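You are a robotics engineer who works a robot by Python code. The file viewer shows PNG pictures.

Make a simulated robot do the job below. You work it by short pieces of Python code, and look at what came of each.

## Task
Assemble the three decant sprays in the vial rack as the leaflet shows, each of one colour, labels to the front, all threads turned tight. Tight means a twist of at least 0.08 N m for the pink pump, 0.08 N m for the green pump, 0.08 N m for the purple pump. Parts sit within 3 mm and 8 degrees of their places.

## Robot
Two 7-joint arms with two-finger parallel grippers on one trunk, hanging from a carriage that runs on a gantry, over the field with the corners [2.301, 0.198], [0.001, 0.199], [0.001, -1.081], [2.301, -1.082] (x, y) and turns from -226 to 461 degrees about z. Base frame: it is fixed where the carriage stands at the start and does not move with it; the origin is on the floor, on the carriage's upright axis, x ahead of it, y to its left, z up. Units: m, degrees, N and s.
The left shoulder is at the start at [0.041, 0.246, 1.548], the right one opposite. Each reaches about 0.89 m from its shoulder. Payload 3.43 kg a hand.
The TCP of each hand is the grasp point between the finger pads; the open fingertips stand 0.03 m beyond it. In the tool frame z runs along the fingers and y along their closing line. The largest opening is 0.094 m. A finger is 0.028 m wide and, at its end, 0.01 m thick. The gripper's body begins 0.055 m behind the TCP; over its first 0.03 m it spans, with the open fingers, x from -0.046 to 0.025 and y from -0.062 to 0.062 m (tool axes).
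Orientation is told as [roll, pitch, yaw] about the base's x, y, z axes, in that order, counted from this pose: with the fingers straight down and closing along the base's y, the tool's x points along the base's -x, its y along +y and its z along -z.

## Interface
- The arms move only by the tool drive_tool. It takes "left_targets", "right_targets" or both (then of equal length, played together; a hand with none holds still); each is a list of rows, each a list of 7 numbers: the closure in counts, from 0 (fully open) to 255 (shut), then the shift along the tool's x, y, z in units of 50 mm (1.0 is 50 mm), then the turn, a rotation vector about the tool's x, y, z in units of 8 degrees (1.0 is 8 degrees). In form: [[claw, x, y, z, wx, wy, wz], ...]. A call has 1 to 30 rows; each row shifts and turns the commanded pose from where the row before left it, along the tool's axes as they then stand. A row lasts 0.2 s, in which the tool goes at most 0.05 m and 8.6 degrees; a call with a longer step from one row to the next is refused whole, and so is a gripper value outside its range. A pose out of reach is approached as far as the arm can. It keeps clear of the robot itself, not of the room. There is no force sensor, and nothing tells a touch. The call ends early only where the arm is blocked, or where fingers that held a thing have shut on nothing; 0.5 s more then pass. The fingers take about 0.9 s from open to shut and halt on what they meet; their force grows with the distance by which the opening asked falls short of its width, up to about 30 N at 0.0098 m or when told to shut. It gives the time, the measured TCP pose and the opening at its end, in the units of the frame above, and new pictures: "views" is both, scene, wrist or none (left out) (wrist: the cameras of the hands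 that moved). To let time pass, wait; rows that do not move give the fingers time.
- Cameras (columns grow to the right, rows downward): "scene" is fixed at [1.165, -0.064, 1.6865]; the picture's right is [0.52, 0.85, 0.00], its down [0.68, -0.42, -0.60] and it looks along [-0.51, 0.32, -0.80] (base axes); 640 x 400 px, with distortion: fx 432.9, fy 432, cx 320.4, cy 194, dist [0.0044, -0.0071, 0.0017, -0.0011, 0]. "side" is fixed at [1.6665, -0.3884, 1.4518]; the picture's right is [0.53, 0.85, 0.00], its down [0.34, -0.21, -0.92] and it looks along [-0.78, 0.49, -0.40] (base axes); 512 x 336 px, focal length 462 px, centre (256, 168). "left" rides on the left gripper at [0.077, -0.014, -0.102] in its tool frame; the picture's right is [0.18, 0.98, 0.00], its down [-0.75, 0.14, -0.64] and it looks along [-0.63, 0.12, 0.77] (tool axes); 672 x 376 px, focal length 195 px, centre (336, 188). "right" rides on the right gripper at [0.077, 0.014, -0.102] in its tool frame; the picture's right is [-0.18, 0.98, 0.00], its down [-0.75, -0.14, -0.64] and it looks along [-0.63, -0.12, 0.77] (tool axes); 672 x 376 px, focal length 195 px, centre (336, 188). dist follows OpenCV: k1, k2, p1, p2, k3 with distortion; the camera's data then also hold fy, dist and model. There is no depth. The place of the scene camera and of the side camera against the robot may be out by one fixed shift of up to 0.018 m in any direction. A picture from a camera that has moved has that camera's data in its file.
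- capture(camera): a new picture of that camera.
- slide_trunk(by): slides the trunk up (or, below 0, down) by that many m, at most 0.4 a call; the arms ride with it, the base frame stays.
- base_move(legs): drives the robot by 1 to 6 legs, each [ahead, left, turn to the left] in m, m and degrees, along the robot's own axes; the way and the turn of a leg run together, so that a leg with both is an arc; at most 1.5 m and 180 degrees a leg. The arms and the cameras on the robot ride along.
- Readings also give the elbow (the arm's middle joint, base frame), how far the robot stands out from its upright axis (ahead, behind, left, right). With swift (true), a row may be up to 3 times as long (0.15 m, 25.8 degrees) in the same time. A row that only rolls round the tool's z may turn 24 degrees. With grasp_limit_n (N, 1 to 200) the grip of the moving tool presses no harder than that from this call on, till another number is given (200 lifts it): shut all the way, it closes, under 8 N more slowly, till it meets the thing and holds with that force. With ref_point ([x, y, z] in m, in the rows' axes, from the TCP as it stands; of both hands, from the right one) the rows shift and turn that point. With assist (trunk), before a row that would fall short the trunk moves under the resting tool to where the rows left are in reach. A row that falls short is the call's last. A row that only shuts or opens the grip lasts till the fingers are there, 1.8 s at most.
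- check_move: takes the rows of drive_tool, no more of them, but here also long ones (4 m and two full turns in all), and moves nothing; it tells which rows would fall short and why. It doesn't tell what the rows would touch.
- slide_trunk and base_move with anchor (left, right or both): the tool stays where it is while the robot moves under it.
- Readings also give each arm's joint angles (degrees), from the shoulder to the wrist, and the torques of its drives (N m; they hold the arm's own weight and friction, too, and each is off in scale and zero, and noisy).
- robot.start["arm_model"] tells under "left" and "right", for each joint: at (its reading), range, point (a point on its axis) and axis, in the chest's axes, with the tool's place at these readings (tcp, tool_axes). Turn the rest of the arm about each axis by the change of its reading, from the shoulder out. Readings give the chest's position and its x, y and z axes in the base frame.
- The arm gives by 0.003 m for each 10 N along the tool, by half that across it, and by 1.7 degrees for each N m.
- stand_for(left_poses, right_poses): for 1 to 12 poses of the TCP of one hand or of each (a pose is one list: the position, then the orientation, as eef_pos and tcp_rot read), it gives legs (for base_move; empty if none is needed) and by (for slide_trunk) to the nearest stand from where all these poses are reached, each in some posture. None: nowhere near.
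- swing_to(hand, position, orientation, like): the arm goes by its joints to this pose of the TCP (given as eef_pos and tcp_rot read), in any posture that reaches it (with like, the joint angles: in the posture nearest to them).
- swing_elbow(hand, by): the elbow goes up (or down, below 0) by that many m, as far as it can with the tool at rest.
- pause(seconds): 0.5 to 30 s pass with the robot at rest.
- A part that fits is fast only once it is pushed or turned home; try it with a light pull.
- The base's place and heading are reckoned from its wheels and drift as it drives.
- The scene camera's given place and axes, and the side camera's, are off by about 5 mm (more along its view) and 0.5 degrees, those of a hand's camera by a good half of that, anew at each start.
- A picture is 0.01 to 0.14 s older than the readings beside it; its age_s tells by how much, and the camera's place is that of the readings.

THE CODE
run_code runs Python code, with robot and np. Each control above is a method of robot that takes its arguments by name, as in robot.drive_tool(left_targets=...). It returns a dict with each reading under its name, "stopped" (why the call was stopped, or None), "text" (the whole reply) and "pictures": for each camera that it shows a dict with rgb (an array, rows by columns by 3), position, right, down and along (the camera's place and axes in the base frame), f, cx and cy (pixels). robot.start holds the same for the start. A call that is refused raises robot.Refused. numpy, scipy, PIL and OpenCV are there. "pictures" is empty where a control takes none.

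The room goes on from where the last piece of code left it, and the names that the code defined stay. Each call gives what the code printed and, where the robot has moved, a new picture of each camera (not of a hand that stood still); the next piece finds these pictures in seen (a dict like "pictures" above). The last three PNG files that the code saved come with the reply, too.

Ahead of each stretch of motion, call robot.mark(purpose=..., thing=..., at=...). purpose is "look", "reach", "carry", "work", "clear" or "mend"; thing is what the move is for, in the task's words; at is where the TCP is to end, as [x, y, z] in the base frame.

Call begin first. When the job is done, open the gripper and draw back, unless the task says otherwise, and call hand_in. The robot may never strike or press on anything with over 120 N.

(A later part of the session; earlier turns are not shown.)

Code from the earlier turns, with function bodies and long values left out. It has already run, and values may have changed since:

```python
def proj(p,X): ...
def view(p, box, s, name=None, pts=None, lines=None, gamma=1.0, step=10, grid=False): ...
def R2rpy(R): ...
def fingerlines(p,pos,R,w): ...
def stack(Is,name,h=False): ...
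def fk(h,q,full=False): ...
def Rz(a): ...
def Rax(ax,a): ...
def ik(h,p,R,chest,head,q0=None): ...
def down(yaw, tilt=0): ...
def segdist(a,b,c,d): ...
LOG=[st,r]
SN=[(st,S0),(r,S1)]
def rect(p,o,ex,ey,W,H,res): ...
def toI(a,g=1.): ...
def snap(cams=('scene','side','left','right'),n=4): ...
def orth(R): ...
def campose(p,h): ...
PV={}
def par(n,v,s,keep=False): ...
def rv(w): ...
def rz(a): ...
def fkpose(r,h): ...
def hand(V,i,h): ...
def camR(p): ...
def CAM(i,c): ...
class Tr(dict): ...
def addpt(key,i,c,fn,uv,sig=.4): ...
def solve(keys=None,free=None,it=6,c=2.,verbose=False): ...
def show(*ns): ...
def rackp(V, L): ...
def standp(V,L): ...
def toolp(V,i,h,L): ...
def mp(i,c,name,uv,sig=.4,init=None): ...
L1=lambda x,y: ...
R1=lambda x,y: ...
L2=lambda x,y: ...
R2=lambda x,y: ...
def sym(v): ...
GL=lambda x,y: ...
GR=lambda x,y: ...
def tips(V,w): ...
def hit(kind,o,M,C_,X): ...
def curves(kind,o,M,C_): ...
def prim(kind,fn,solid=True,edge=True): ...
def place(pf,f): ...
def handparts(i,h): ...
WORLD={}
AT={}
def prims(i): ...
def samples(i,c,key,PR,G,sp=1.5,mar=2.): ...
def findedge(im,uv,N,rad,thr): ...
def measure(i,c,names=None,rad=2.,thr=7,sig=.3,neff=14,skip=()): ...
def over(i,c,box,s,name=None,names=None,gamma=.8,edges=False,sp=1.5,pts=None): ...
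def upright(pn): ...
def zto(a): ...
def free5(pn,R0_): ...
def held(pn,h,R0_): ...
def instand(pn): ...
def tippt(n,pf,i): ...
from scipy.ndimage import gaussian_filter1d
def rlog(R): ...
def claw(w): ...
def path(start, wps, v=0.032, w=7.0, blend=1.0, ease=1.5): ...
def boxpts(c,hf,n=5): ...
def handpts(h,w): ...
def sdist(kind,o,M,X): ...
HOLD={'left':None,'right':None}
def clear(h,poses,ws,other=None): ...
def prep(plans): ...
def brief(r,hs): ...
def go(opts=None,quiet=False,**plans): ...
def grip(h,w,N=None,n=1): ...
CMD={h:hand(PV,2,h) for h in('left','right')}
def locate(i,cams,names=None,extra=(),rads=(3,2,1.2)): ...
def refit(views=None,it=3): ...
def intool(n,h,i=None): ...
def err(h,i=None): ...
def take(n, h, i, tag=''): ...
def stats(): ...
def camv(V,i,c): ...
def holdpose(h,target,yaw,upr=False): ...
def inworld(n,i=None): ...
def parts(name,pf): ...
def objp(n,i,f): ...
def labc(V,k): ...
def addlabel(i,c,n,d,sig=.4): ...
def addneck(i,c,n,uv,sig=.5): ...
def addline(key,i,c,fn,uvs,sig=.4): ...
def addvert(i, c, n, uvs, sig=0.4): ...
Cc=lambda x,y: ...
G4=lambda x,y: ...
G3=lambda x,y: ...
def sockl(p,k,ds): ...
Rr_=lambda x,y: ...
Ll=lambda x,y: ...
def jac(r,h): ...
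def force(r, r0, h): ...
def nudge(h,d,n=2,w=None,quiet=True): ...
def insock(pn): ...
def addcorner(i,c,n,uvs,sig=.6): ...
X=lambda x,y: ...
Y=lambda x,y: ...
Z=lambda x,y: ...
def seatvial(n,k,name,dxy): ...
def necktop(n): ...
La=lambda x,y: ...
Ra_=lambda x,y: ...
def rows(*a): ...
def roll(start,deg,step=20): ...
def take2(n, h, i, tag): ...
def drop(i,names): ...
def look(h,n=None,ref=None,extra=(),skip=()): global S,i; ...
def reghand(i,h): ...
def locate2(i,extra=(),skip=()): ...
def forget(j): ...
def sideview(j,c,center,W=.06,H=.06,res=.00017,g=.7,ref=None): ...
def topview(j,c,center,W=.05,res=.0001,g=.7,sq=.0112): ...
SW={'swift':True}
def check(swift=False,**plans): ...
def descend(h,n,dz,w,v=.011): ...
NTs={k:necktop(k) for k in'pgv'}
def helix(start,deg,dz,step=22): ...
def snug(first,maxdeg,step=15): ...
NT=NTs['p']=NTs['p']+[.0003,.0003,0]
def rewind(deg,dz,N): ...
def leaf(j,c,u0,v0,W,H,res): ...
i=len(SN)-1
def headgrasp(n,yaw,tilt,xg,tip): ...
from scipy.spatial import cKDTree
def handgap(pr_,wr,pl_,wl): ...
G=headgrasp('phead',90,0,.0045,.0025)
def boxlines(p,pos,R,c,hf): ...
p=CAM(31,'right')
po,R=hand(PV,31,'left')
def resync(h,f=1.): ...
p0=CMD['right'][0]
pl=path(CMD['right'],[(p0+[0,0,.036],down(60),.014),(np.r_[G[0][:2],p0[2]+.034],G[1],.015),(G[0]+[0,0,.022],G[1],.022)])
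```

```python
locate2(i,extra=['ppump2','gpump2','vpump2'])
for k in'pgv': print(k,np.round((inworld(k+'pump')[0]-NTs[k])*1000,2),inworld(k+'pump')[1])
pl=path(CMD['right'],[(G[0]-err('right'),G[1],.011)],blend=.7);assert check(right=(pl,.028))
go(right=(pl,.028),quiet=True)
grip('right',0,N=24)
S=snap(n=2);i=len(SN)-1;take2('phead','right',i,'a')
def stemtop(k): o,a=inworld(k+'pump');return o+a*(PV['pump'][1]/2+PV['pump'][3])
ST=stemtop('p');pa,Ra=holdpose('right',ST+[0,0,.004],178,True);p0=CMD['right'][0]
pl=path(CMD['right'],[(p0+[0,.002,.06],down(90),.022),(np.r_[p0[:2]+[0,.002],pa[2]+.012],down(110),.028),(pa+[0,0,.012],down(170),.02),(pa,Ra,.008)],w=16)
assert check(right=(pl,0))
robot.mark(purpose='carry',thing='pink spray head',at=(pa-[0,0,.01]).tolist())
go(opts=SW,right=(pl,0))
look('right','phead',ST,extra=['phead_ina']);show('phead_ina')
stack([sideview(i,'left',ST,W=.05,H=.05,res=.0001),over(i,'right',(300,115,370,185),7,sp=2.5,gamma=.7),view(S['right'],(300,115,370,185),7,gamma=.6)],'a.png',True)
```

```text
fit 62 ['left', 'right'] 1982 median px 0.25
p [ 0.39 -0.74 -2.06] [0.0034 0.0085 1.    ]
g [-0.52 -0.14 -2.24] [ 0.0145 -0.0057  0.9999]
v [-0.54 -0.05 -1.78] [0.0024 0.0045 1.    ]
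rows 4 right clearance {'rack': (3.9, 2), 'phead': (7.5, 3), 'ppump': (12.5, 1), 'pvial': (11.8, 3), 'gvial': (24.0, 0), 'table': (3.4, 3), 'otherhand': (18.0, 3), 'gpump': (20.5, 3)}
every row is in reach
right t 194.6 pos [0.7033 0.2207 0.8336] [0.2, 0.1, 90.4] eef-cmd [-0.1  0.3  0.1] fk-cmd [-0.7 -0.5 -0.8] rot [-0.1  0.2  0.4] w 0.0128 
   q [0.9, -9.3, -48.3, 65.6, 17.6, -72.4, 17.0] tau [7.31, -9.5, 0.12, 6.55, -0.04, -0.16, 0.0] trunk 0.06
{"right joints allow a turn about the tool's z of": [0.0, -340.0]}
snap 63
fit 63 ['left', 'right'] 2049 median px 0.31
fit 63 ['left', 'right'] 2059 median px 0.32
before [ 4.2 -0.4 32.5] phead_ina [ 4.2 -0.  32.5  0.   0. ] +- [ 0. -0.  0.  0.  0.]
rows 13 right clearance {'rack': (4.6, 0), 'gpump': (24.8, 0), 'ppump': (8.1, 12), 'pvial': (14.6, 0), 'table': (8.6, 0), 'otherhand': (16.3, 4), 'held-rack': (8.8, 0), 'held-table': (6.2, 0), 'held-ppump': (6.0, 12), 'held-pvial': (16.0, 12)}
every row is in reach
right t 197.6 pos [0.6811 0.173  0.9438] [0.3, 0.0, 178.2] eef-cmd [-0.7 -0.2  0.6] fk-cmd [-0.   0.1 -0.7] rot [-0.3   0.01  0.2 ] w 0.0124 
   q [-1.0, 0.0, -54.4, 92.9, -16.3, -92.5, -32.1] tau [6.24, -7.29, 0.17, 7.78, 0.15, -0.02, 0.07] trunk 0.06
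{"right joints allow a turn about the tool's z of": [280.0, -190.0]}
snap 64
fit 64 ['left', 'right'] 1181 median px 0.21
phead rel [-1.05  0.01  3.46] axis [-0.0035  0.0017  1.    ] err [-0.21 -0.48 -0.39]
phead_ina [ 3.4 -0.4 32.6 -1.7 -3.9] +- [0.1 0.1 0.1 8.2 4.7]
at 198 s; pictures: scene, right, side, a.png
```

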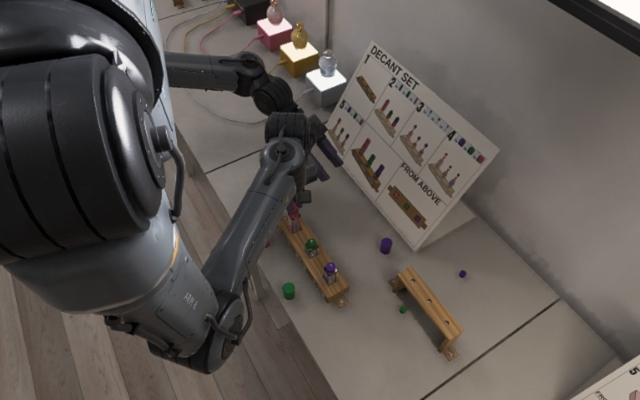

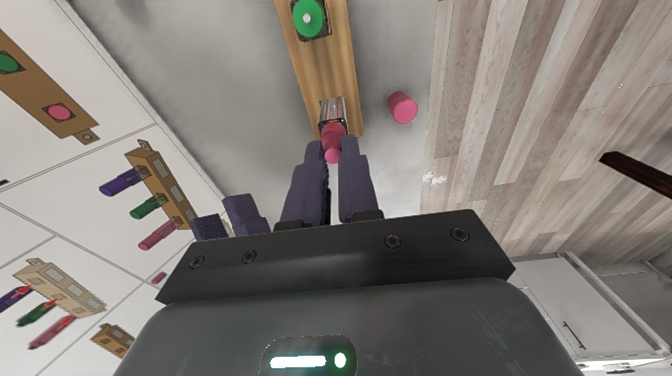

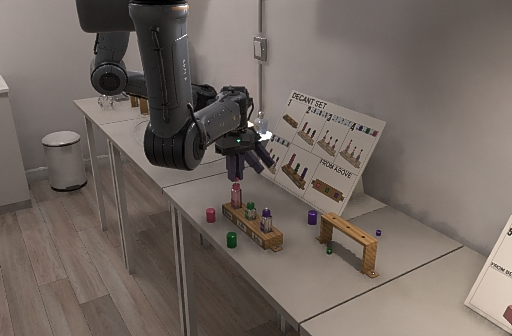

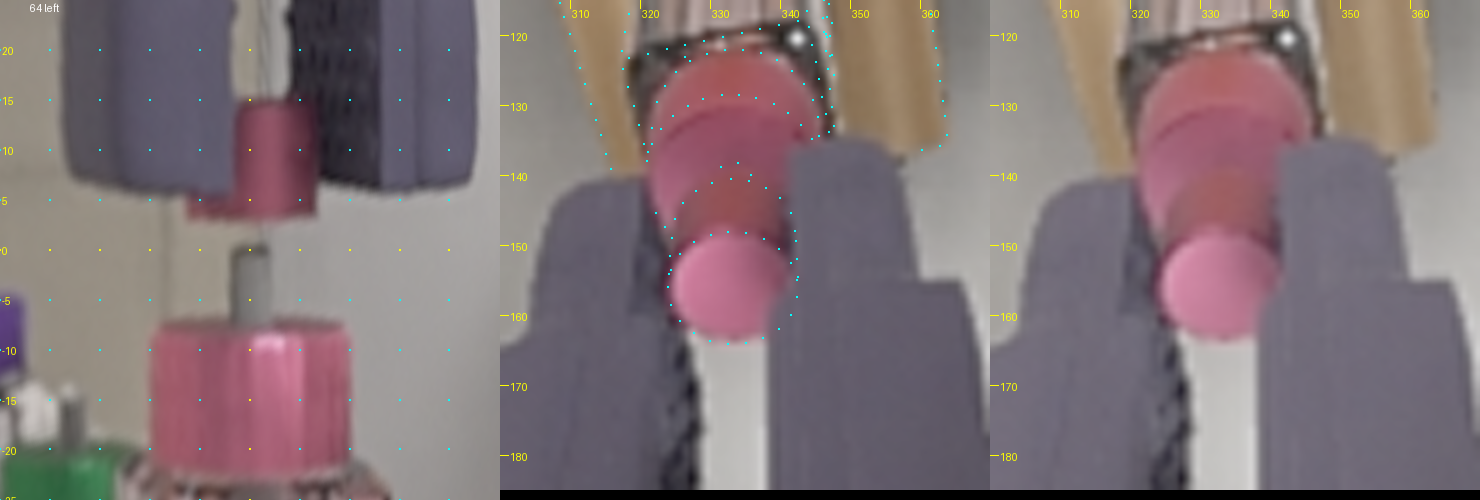

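```python
r0=LOG[-1];p0,Ra=CMD['right'];d=np.array([.0008,0,0])
r=go(right=([(p0+d+[0,0,-z],Ra) for z in(.001,.003,.005,.0065)],0),quiet=True);print(force(r,r0,'right'))
look('right','phead',ST,skip=['phead','ppump'])
stack([sideview(i,'left',ST,W=.05,H=.05,res=.0001),over(i,'right',(300,115,370,185),7,sp=2.5,gamma=.7)],'a.png',True)
```

```text
[-0.4  1.2 -9.9]
snap 65
fit 65 ['left', 'right'] 951 median px 0.19
phead rel [-0.34  0.49  0.37] axis [-0.0025 -0.0005  1.    ] err [-0.27 -0.08  3.03]
at 199 s; pictures: scene, right, side, a.png
```

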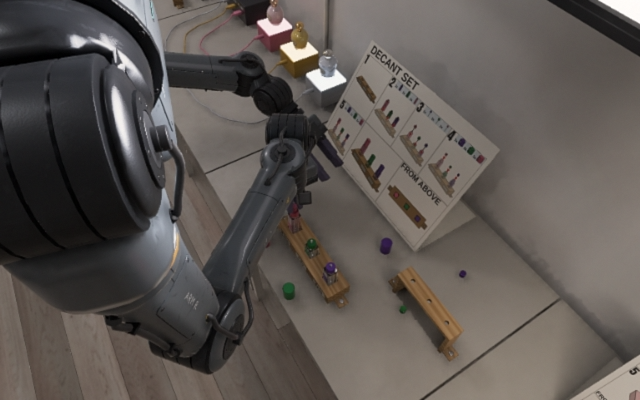

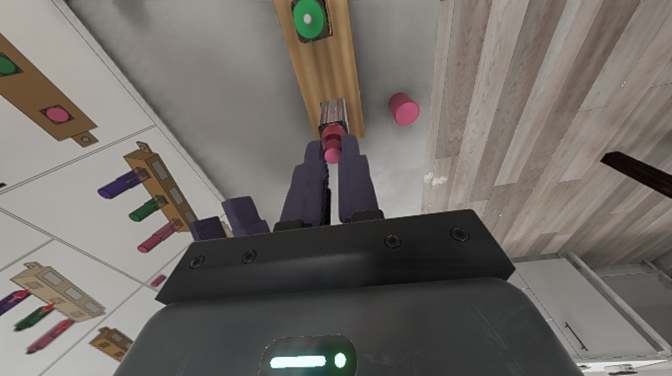

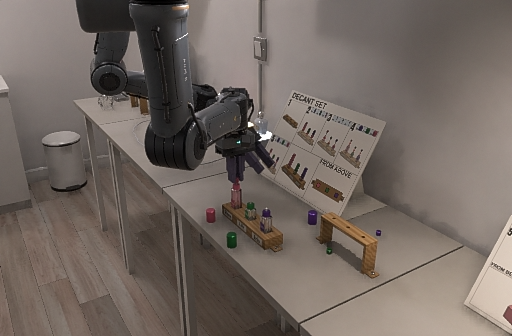

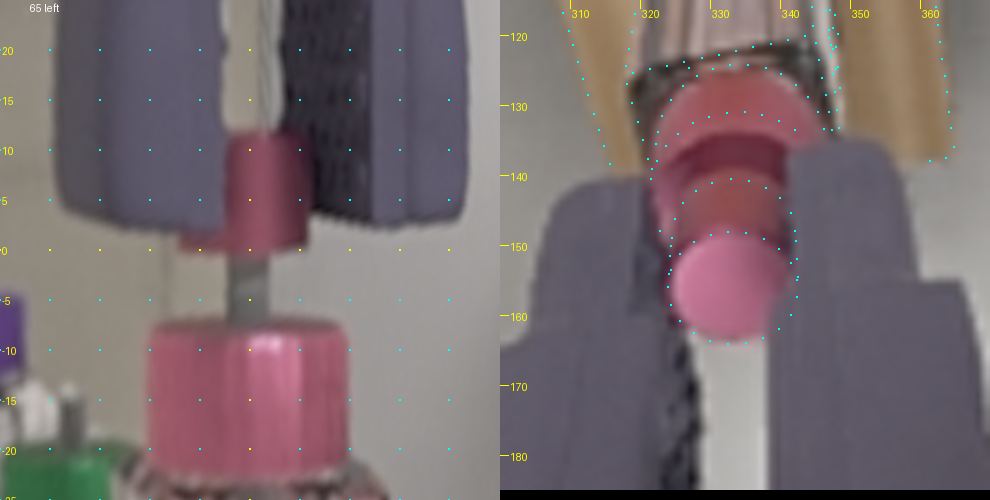

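```python
r=nudge('right',[-.0001,-.0005,.0024]);print(force(r,r0,'right'))
look('right','phead',ST,skip=['phead','ppump'])
stack([sideview(i,'left',ST,W=.04,H=.04,res=.00006),over(i,'right',(305,115,365,175),11,sp=2.5,gamma=.7)],'a.png',True)
```

```text
[-0.6 -0.6 -5.2]
snap 66
fit 66 ['left', 'right'] 945 median px 0.2
phead rel [0.01 0.36 0.23] axis [-0.0009 -0.0012  1.    ] err [0.24 0.27 0.49]
at 199 s; pictures: scene, side, a.png
```

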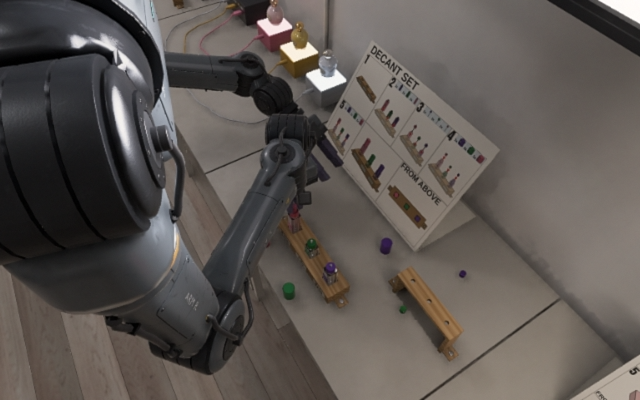

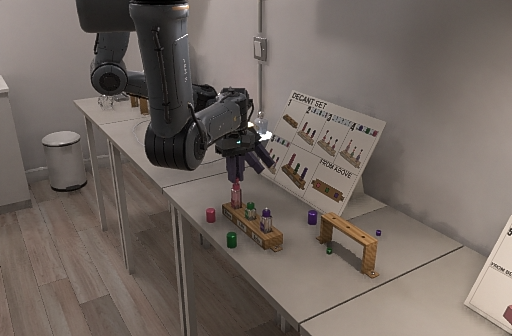

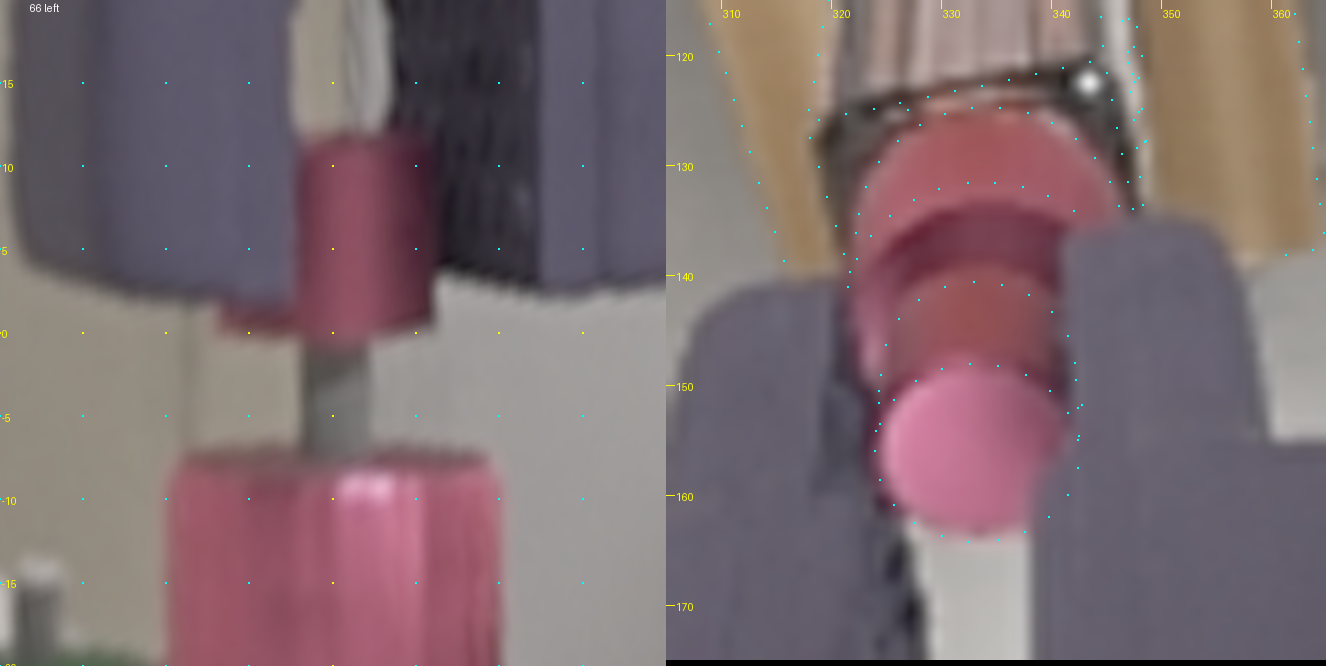

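```python
samples0=samples
def samples(i,c,key,PR,G,sp=1.5,mar=2.):
    L,N,uv=samples0(i,c,key,PR,G,sp,mar)
    if mar>0 and i>=62 and key[1]=='c' and key[0][1:] in('head','pump'):
        ok=L[:,2]<.85;return L[ok],N[ok],uv[ok]
    return L,N,uv
par('phead_ina',[.0042,-.0003,.0327,0,0],[.0005,.0004,.0003,.004,.004])
r=nudge('right',[-.0005,0,.002]);print(force(r,r0,'right'))
def rel(n,k):
    o,a=inworld(n);return o-stemtop(k)
def fresh(k):
    o,a=inworld(k+'pump');pn='%spump_%d'%(k,len(SN));par(pn,np.r_[o,0,0],[.0005,.0005,.0002,.003,.003]);WORLD[k+'pump']=free5(pn,zto(a));return pn
pn=fresh('p');look('right','phead',ST,extra=['phead_ina',pn]);show('phead_ina');print('head-stem',rel('phead','p')*1000,'stem',(stemtop('p')-ST)*1000)
stack([sideview(i,'left',ST,W=.04,H=.04,res=.00006),over(i,'right',(305,115,365,175),11,sp=2.5,gamma=.7)],'a.png',True)
```

```text
[ 0.1 -1.6  0.5]
snap 67
fit 67 ['left', 'right'] 947 median px 0.18
phead rel [ 0.57 -0.81  0.71] axis [0.0011 0.001  1.    ] err [ 0.2  -0.32 -0.99]
phead_ina [ 4.4 -0.  32.6  0.4 -0.2] +- [0.1 0.1 0.2 3.9 4. ]
head-stem [ 1.0288 -0.0949  1.4817] stem [-0.4586 -0.7121 -0.7709]
at 200 s; pictures: scene, side, a.png
```

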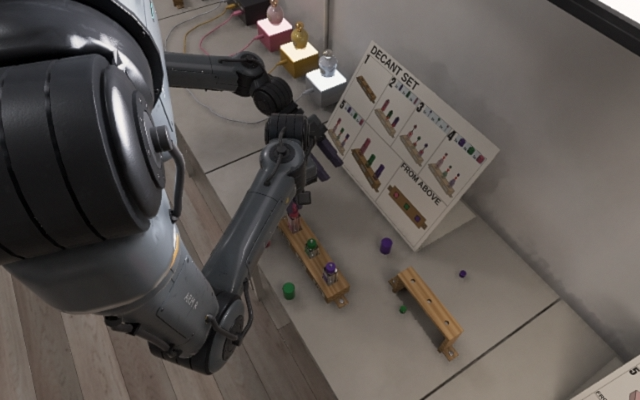

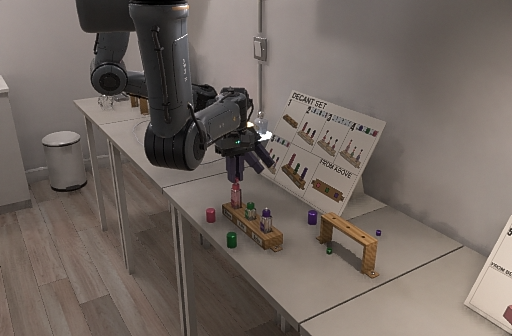

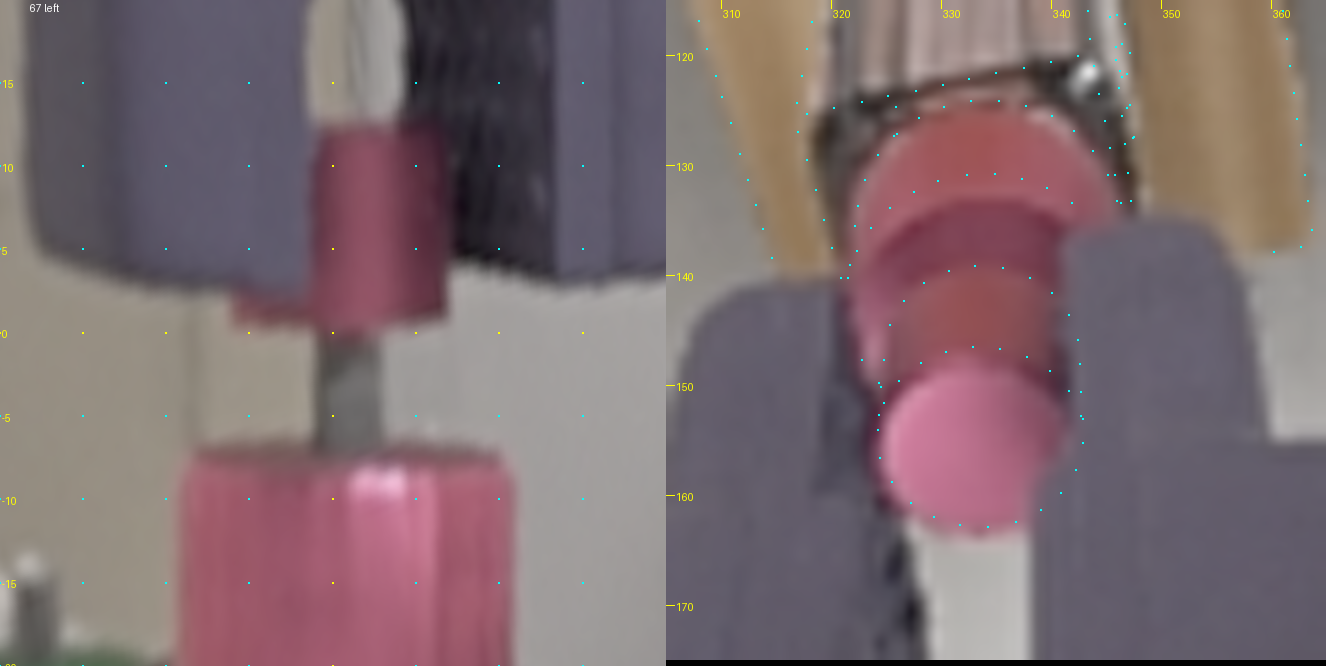

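```python
def sidearr(j,center,W,H,res=.0001,ref=None,c='left'):
    p=dict(CAM(j if ref is None else ref,c));p['rgb']=SN[j][1][c]['rgb'];d=center-p['position'];ex=np.cross(d,[0,0,1]);ex/=np.linalg.norm(ex)
    return rect(p,center-ex*W/2+[0,0,H/2],ex,(0,0,-1),W,H,res)
def edge1(prof,lo,hi,x):
    g=np.linalg.norm(np.gradient(gaussian_filter1d(prof,2,axis=0),axis=0),axis=1);m=(x>=lo)&(x<=hi);g=g[m];w=np.maximum(g-g.max()*.6,0);return round(float((x[m]*w).sum()/w.sum()),2)
def side_edges(j,center,hs=(),vs=(),ref=None):
    a=sidearr(j,center,.06,.08,ref=ref);x=(np.arange(a.shape[1])+.5)*.1-30;z=40-(np.arange(a.shape[0])+.5)*.1;o=[]
    for z0,z1,lo,hi in hs: o.append(edge1(a[(z>=z0)&(z<=z1)].mean(0),lo,hi,x))
    for x0,x1,lo,hi in vs: o.append(edge1(a[:,(x>=x0)&(x<=x1)].mean(1),lo,hi,z))
    return o
for j in(62,64,65,66,67):
    print(j,side_edges(j,ST,hs=[(-18,-10,-12,-8.5),(-18,-10,8.5,12.5)],vs=[(-7,-4,-9,-5),(4,7,-9,-5),(-6,6,-24,-20)],ref=64))
stack([sideview(j,'left',ST-[0,0,.015],W=.035,H=.06,res=.0001,ref=64) for j in(64,65,66,67)],'a.png',True)
```

```text
62 [-10.3, 9.77, -6.57, -6.91, -23.14]
64 [-10.02, 10.12, -6.73, -7.16, -23.35]
65 [-10.33, 9.82, -6.79, -7.06, -23.57]
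66 [-9.76, 10.37, -6.71, -7.25, -23.35]
67 [-9.29, 10.86, -6.69, -7.51, -23.33]
at 200 s; pictures: a.png
```

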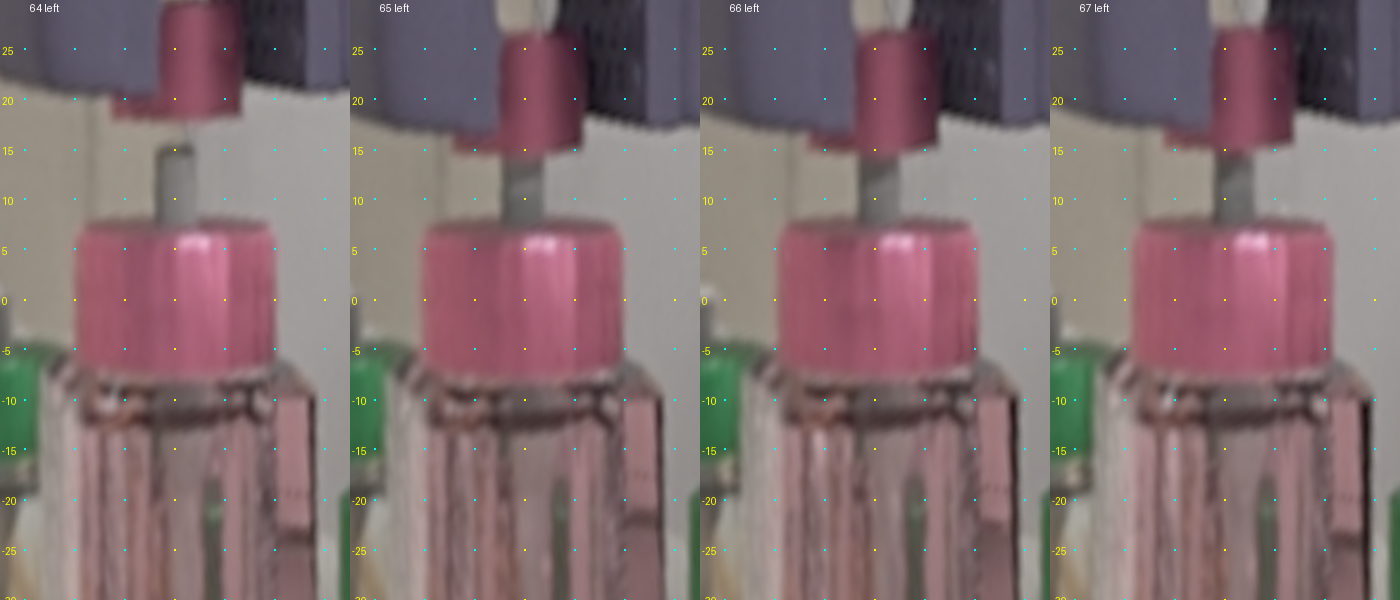

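```python
r=nudge('right',[-.0011,-.0002,.0007],1)
def fresh(k):
    o,a=inworld(k+'pump');pn='%spump_%d'%(k,len(SN));par(pn,np.r_[o,0,0],[.0007,.0007,.0004,.003,.003]);WORLD[k+'pump']=free5(pn,zto(a));return pn
pn=fresh('p');look('right','phead',ST,extra=['phead_ina',pn]);show('phead_ina');print('head-stem',rel('phead','p')*1000,'stem',(stemtop('p')-ST)*1000,inworld('ppump')[1])
e=side_edges(i,ST,hs=[(-18,-10,-12,-8),(-18,-10,8.5,12.5),(1.8,3,-8,-4),(1.8,3,5,9)]);print(e,'lateral',(e[2]+e[3]-e[0]-e[1])/2)
stack([sideview(i,'left',ST,W=.04,H=.04,res=.00007),over(i,'right',(305,115,365,175),10,sp=2.5,gamma=.7)],'a.png',True)
```

```text
snap 68
fit 68 ['left', 'right'] 960 median px 0.18
phead rel [ 0.23 -1.92  1.76] axis [ 0.0043 -0.0014  1.    ] err [ 1.09 -1.22 -0.75]
phead_ina [ 4.4  0.  32.5  1.2 -0.1] +- [0.1 0.1 0.2 3.9 4. ]
head-stem [ 0.1661 -1.8922  2.7869] stem [ 0.0658 -0.0238 -1.0282] [0.0013 0.008  1.    ]
[-10.08, 10.06, -5.09, 8.16] lateral 1.545
at 201 s; pictures: scene, side, a.png
```

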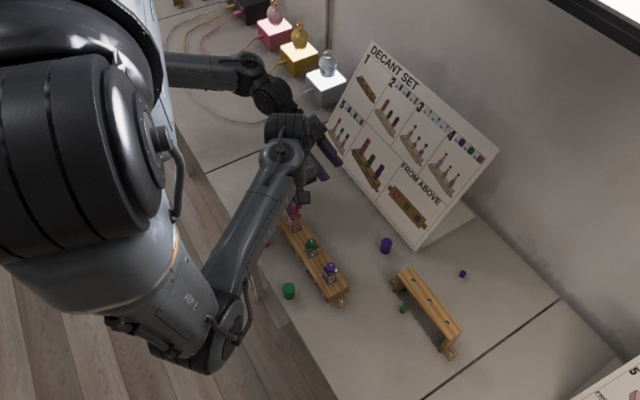

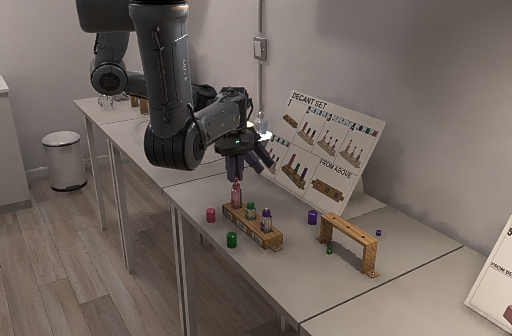

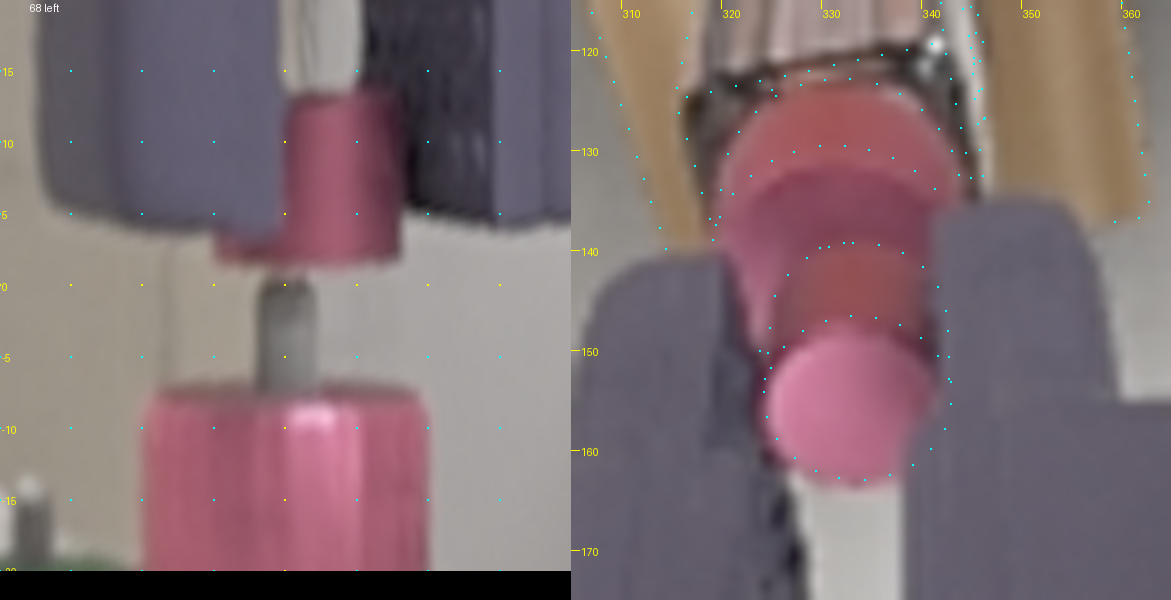

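```python
p0,Ra=CMD['right'];d=np.array([.0009,.0009,0])
r0=go(right=([(p0+d+[0,0,z],Ra) for z in(.0035,.002,0,-.0011)],0),quiet=True)
def headcheck(k,zb=(1.3,2.6)):
    pn=fresh(k);look('right',k+'head',ST,extra=[k+'head_ina',pn]);print('head-stem',rel(k+'head',k)*1000,'stem',(stemtop(k)-ST)*1000)
    z=(inworld(k+'head')[0]-ST)[2]*1000
    e=side_edges(i,ST,hs=[(-18,-10,-12,-8),(-18,-10,8.5,12.5),(z+.4,z+1.6,-8.5,-4),(z+.4,z+1.6,4.5,9)]);print(e,'lateral',(e[2]+e[3]-e[0]-e[1])/2)
    stack([sideview(i,'left',ST,W=.04,H=.04,res=.00008),over(i,'right',(305,115,365,175),8,sp=2.5,gamma=.7)],'a.png',True)
headcheck('p')
```

```text
snap 69
fit 69 ['left', 'right'] 924 median px 0.18
phead rel [ 0.54 -0.09  0.66] axis [ 0.0011 -0.0005  1.    ] err [ 0.32 -0.45 -0.74]
head-stem [0.4338 0.0316 1.9613] stem [ 0.1107 -0.1194 -1.2974]
[-10.06, 10.13, -6.69, 6.36] lateral -0.20000000000000018
at 202 s; pictures: scene, side, a.png
```

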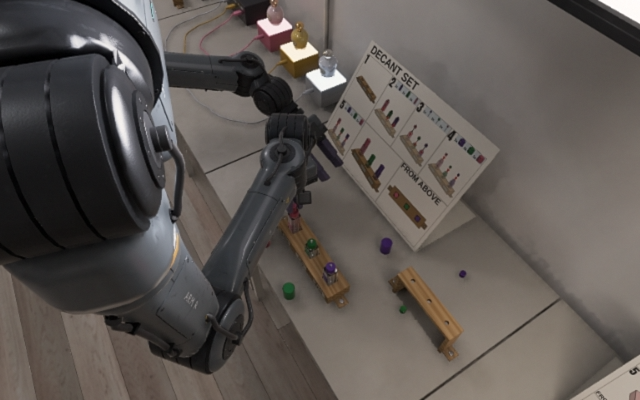

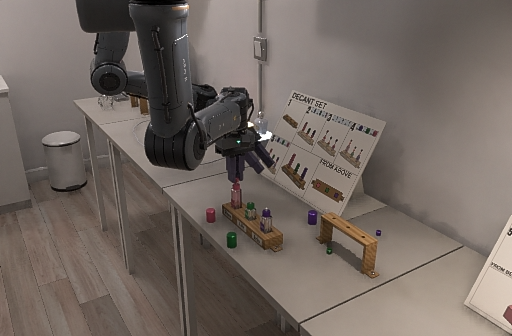

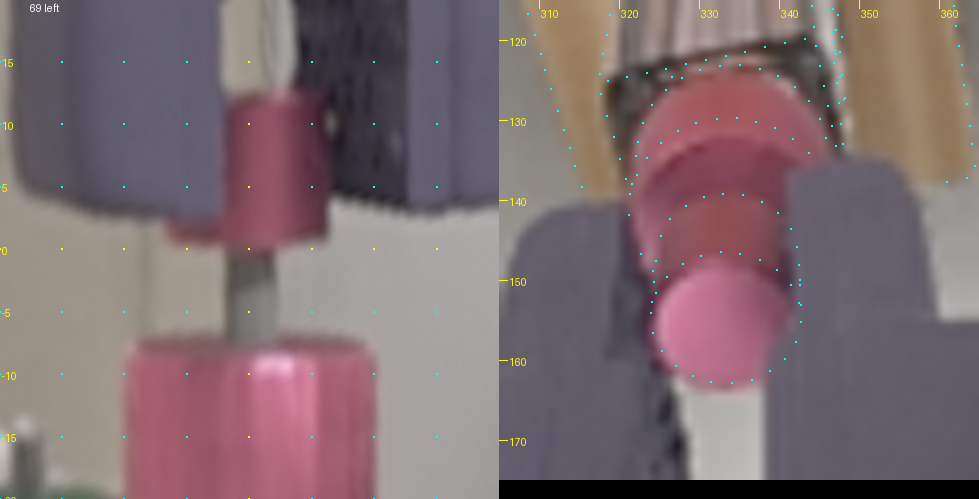

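```python
robot.mark(purpose='work',thing='pink spray head',at=(CMD['right'][0]-[0,0,.006]).tolist())
r=nudge('right',[-.0003,0,-.003],3);print(force(r,r0,'right'))
headcheck('p')
```

```text
[ 0.4  0.7 -0.7]
snap 70
fit 70 ['left', 'right'] 943 median px 0.2
phead rel [-0.01 -1.1  -2.86] axis [-0.0032 -0.0002  1.    ] err [ 0.03 -1.41 -1.01]
head-stem [-0.2688 -0.3655 -1.4193] stem [ 0.2611 -0.734  -1.438 ]
[-9.5, 10.64, -5.62, 7.51] lateral 0.375
at 203 s; pictures: scene, right, side, a.png
```

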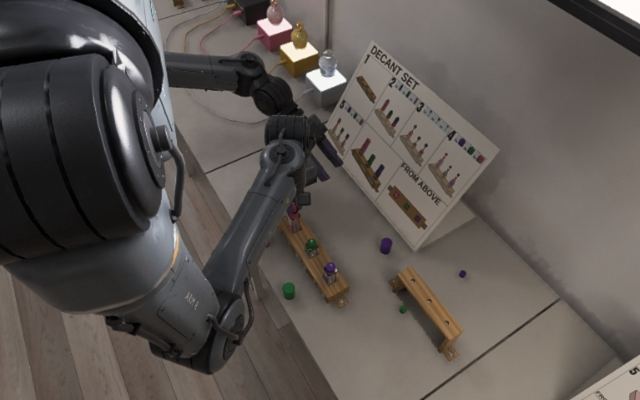

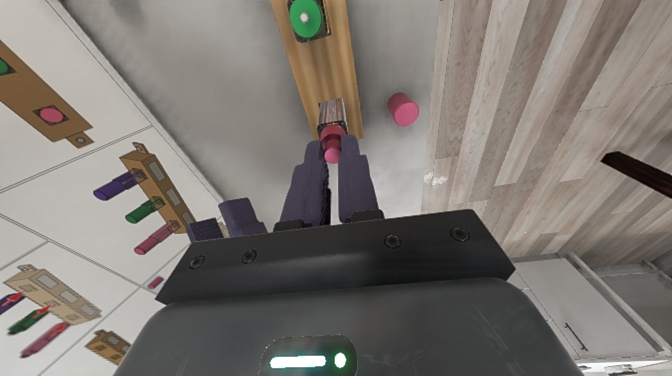

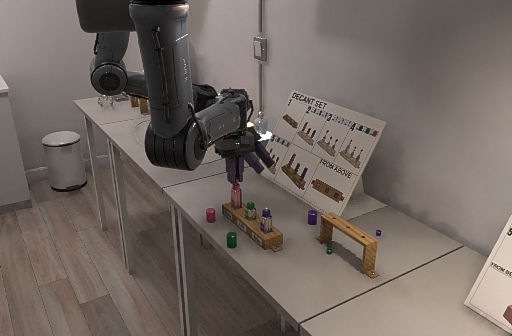

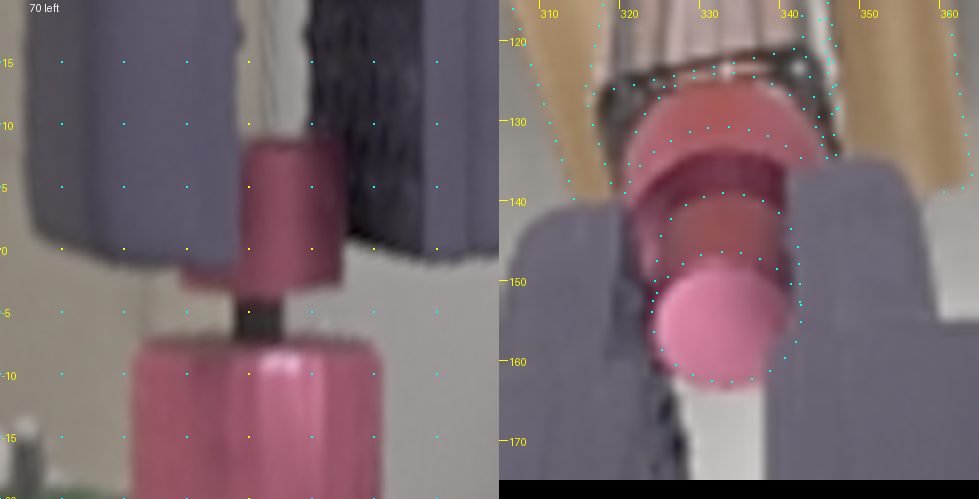

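```python
r=nudge('right',[0,.0005,-.006],4);print(force(r,r0,'right'))
headcheck('p')
```

```text
[ -1.3   3.  -13. ]
snap 71
fit 71 ['left', 'right'] 935 median px 0.2
phead rel [-1.01  0.88 -4.43] axis [-0.0049 -0.0005  1.    ] err [-1.01  0.14  3.33]
head-stem [-0.6009  0.0581 -2.8939] stem [-0.4121  0.8257 -1.5347]
[-10.75, 9.48, -7.32, 5.98] lateral -0.03500000000000014
at 204 s; pictures: scene, side, a.png
```

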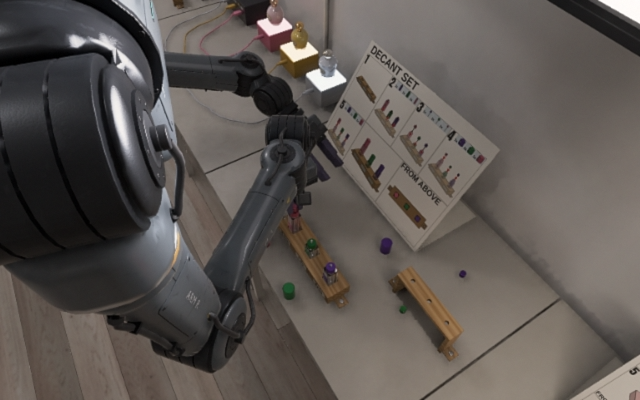

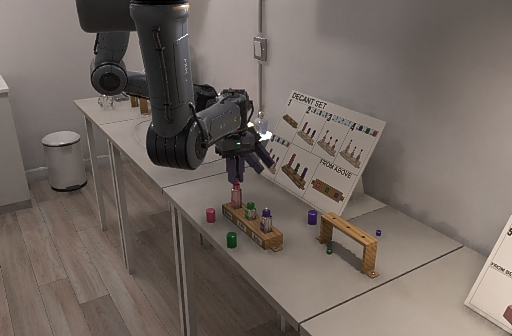

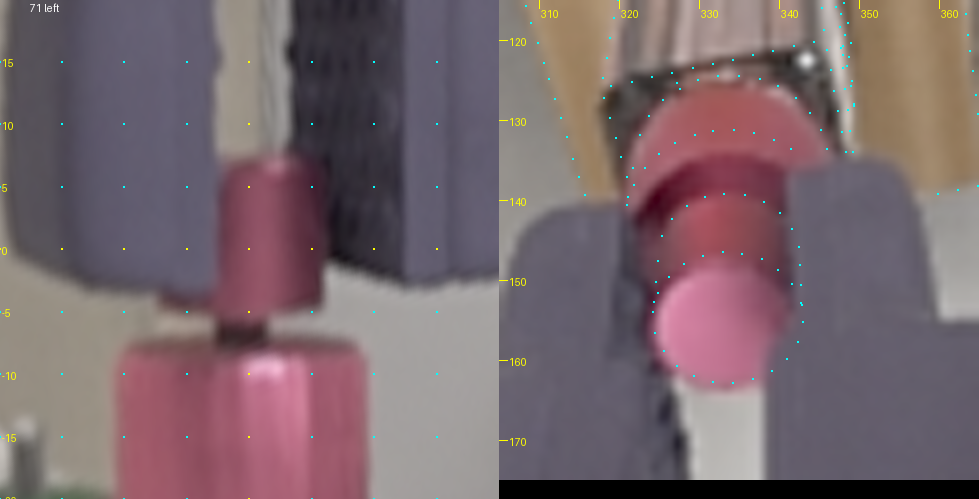

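```python
def gaps(j): return side_edges(j,ST,vs=[(-6,6,-24.5,-18),(3,5,-8.5,-5.6),(3,5,-5.6,-1),(-1,2,4,12)],ref=64)
print(gaps(71))
r=nudge('right',[0,0,-.0035],2);print(force(r,r0,'right'))
look('right','phead',ST,skip=['phead','ppump']);ja=i;print(gaps(i))
r=nudge('right',[0,0,.0098],3);print(force(r,r0,'right'))
look('right','phead',ST,skip=['phead','ppump']);print(gaps(i))
stack([sideview(j,'left',ST-[0,0,.005],W=.04,H=.05,res=.00009,ref=64) for j in(71,ja,i)],'a.png',True)
```

```text
[-23.51, -7.19, -5.02, 7.53]
[ -0.9   2.7 -14.1]
snap 72
fit 72 ['left', 'right'] 852 median px 0.19
phead rel [-1.14  0.92 -6.36] axis [-0.0034  0.0022  1.    ] err [-1.08  0.29  4.91]
[-23.44, -7.36, -5.03, 7.42]
[ 0.6 -0.1  0. ]
snap 73
fit 73 ['left', 'right'] 854 median px 0.2
phead rel [-0.36 -0.33 -3.71] axis [-0.0006  0.0005  1.    ] err [-0.22 -1.03 -2.23]
[-21.86, -5.9, -3.66, 9.96]
at 205 s; pictures: scene, side, a.png
```

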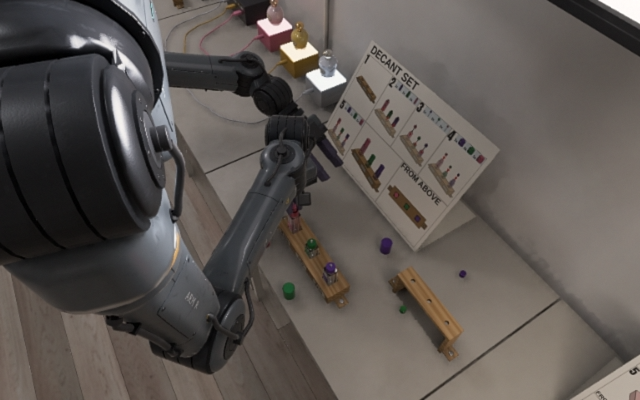

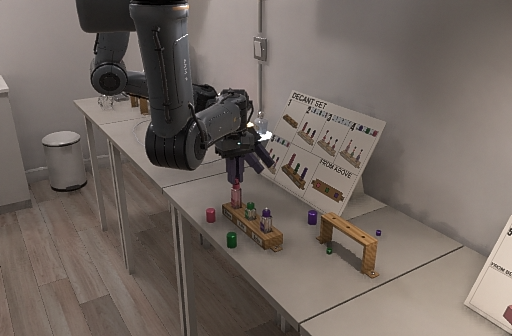

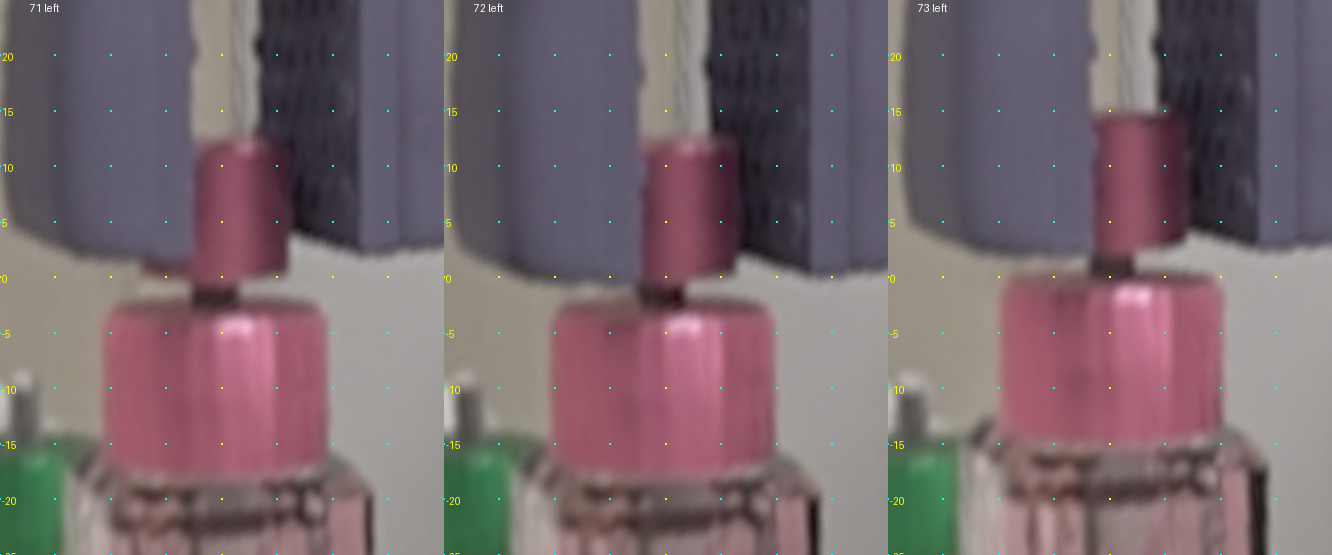

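```python
r=nudge('right',[0,0,-.004],2);print(force(r,r0,'right'))
robot.mark(purpose='clear',thing='pink spray head',at=(CMD['right'][0]+[0,0,.03]).tolist())
grip('right',.028);HOLD['right']=None
STs={k:None for k in'pgv'};STs['p']=ST
WORLD['ppump']=free5('ppump2',np.eye(3))
par('phead1',np.r_[ST-[0,0,.0045],0,0],[.001,.001,.0007,.01,.01]);WORLD['phead']=free5('phead1',np.eye(3))
G=headgrasp('ghead',90,7,-.004,.0042);p0=CMD['right'][0]
pl=path(CMD['right'],[(p0+[0,0,.032],down(170),.014),((0.90,0.225,.962),down(105,4)),(G[0]-G[1][:,2]*.07+[0,-.006,0],G[1]),(G[0]-G[1][:,2]*.022,G[1],.018)],w=12)
assert check(right=(pl+[G],.028))
robot.mark(purpose='reach',thing='green spray head',at=G[0].tolist())
go(opts=SW,right=(pl,.028))
look('right');print(intool('ghead','right'))
stack([sideview(i,'left',ST-[0,0,.005],W=.04,H=.05,res=.0001),over(i,'right',(305,115,365,175),8,sp=2.5,gamma=.7),topview(i,'right',inworld('ghead')[0]+[0,0,.008],W=.03,res=.00007,sq=.0065)],'a.png',True)
```

```text
[ 0.5  0.5 -1.1]
right t 207.0 pos [0.6808 0.1732 0.9336] [0.1, 0.1, 178.1] eef-cmd [-0.7 -0.7 -0.4] fk-cmd [-0.5 -0.4 -0.9] rot [-0.1 -0.1  0.1] w 0.0281 
   q [-0.5, 0.1, -54.9, 91.2, -16.2, -90.9, -31.6] tau [6.21, -8.19, 0.95, 7.65, 0.04, -0.12, 0.0] trunk 0.06
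{"right joints allow a turn about the tool's z of": [200.0, -200.0]}
rows 18 right clearance {'phead': (7.1, 0), 'ppump': (9.1, 0), 'pvial': (14.9, 0), 'stand': (4.9, 17), 'ghead': (7.6, 17), 'table': (2.0, 17)}
every row is in reach
right t 210.8 pos [0.965  0.2606 0.856 ] [-0.1, -7.1, 90.0] eef-cmd [-0.3 -1.1  0.6] fk-cmd [-0.5  0.6 -0.1] rot [ 0.1  -0.1  -0.01] w 0.0281 
   q [-5.9, -1.5, -10.6, 83.8, 6.5, -71.1, -10.7] tau [8.72, -2.5, -0.08, 7.13, 0.0, -0.05, -0.01] trunk 0.06
{"right joints allow a turn about the tool's z of": [50.0, -310.0]}
snap 74
fit 74 ['left', 'right'] 686 median px 0.16
err [-0.91  0.42  0.73]
(array([-0.003 , -0.0008,  0.0568]), array([-0.1222, -0.0015, -0.9925]))
at 211 s; pictures: scene, right, side, a.png
```

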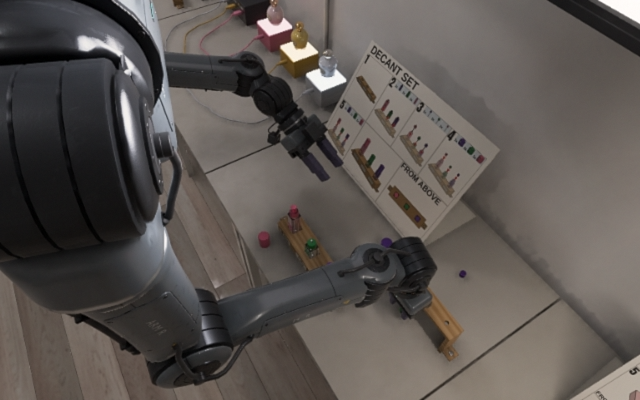

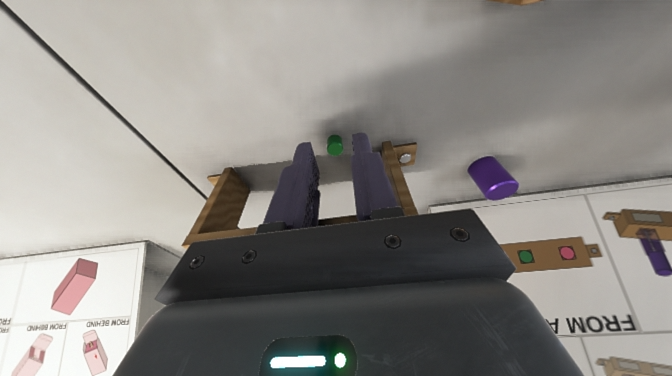

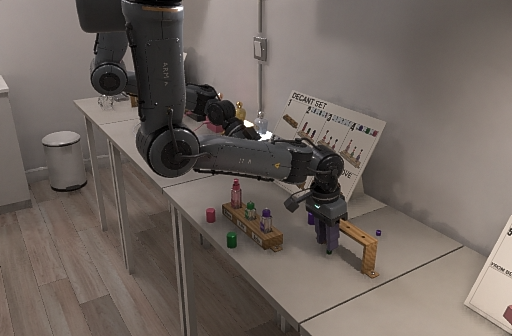

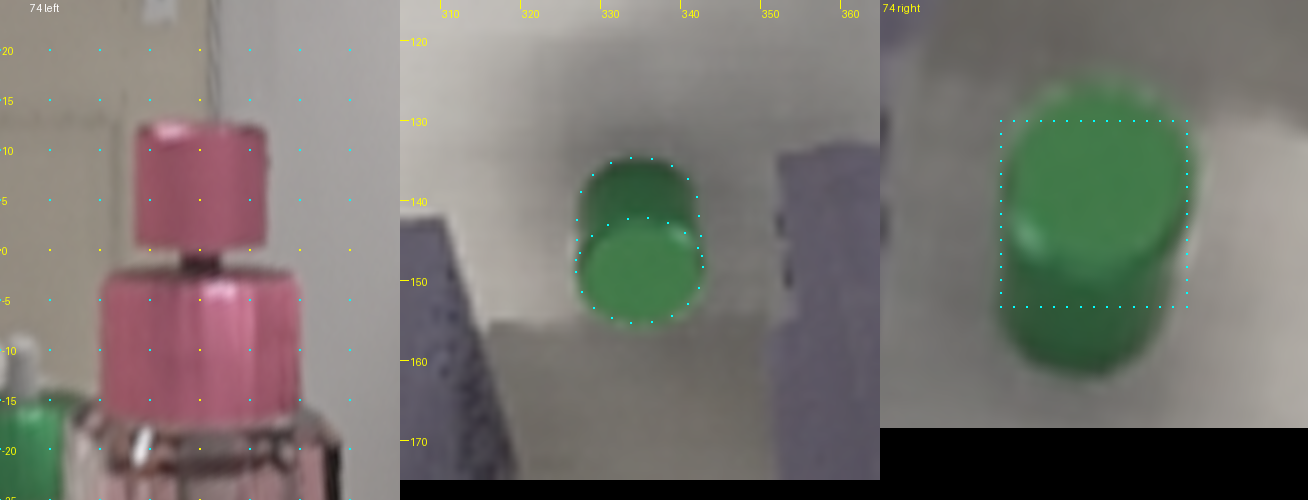

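```python
pl=path(CMD['right'],[(G[0]-err('right'),G[1],.011)],blend=.7)
go(right=(pl,.028),quiet=True)
grip('right',0,N=30)
S=snap(n=2);i=len(SN)-1
def take3(n,h,i):
    prims(i);locate2(i,skip=[n])
    p,R=hand(PV,i,h);o,Ro=WORLD[n](PV,i);g=R.T@(o-p);pn=n+'_ina'
    par(pn,np.r_[g*[1,0,1],0,0],[.0007,.0003,.0003,.004,.004]);a=R[2]*[1,0,1];a/=np.linalg.norm(a)
    WORLD[n]=held(pn,h,rv(np.cross([0,0,-1],a))@np.diag([1.,-1,-1]));AT[i][n]=WORLD[n];HOLD[h]=n
    locate2(i,extra=[pn]);print('before',np.round(g*1000,1),end=' ');show(pn)
take3('ghead','right',i)
ST=STs['g']=stemtop('g');pa,Ra=holdpose('right',ST+[0,0,.003],24);p0=CMD['right'][0];print(R2rpy(Ra))
pl=path(CMD['right'],[(p0+[0,-.01,.04],G[1],.02),(p0+[-.01,-.03,.112],down(80,7),.03),(pa+[.012,.006,.03],down(28,7)),(pa+[0,0,.012],Ra,.015),(pa,Ra,.006)],w=12,blend=.8)
assert check(right=(pl+[(pa-[0,0,.008],Ra)],0))
robot.mark(purpose='carry',thing='green spray head',at=(pa-[0,0,.008]).tolist())
r0=go(opts=SW,right=(pl,0))
headcheck('g');show('ghead_ina')
```

```text
right t 212.7 pos [0.9657 0.2656 0.8332] [0.0, -7.1, 90.0] eef-cmd [-0.5  1.6  0.3] fk-cmd [ 0.1  0.9 -0.5] rot [ 0.1  0.  -0. ] w 0.0124 
   q [-4.2, -2.1, -9.7, 78.2, 5.7, -67.3, -10.7] tau [8.94, -1.66, -0.1, 7.29, -0.05, 0.0, 0.05] trunk 0.06
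{"right joints allow a turn about the tool's z of": [40.0, -310.0]}
snap 75
fit 75 ['left', 'right'] 650 median px 0.17
fit 75 ['left', 'right'] 658 median px 0.17
before [-3.   0.5 33. ] ghead_ina [-2.9 -0.4 33.  -0.2 -0. ] +- [0.2 0.2 0.3 4.  4. ]
[ 0.     -6.9732 24.    ]
rows 17 right clearance {'stand': (6.2, 0), 'table': (7.5, 0), 'held-table': (6.6, 0), 'held-stand': (21.5, 3), 'vpump': (22.1, 9), 'gpump': (4.6, 16), 'held-gpump': (2.4, 16), 'gvial': (9.6, 16), 'held-gvial': (7.0, 16)}
every row is in reach
right t 216.2 pos [0.7546 0.1699 0.9144] [0.3, -7.1, 24.0] eef-cmd [ 0.3 -0.8 -1.4] fk-cmd [ 0.4 -0.4 -1.1] rot [0.32 0.01 0.04] w 0.0124 
   q [3.9, 6.3, -71.2, 90.9, 55.9, -89.7, 66.5] tau [5.62, -5.48, 1.46, 7.69, 0.12, 0.14, -0.01] trunk 0.06
{"right joints allow a turn about the tool's z of": [130.0, -360.0]}
snap 76
fit 76 ['left', 'right'] 1001 median px 0.17
ghead rel [0.43 0.35 2.3 ] axis [ 0.0015 -0.0021  1.    ] err [ 0.43  0.12 -0.76]
head-stem [0.7734 0.2463 1.9041] stem [-0.3403  0.1085  0.3917]
[-10.23, 10.97, -7.98, 6.3] lateral -1.21
ghead_ina [-3.  -0.2 32.9 -0.3  0.1] +- [0.2 0.2 0.2 4.  4. ]
at 216 s; pictures: scene, right, side, a.png
```

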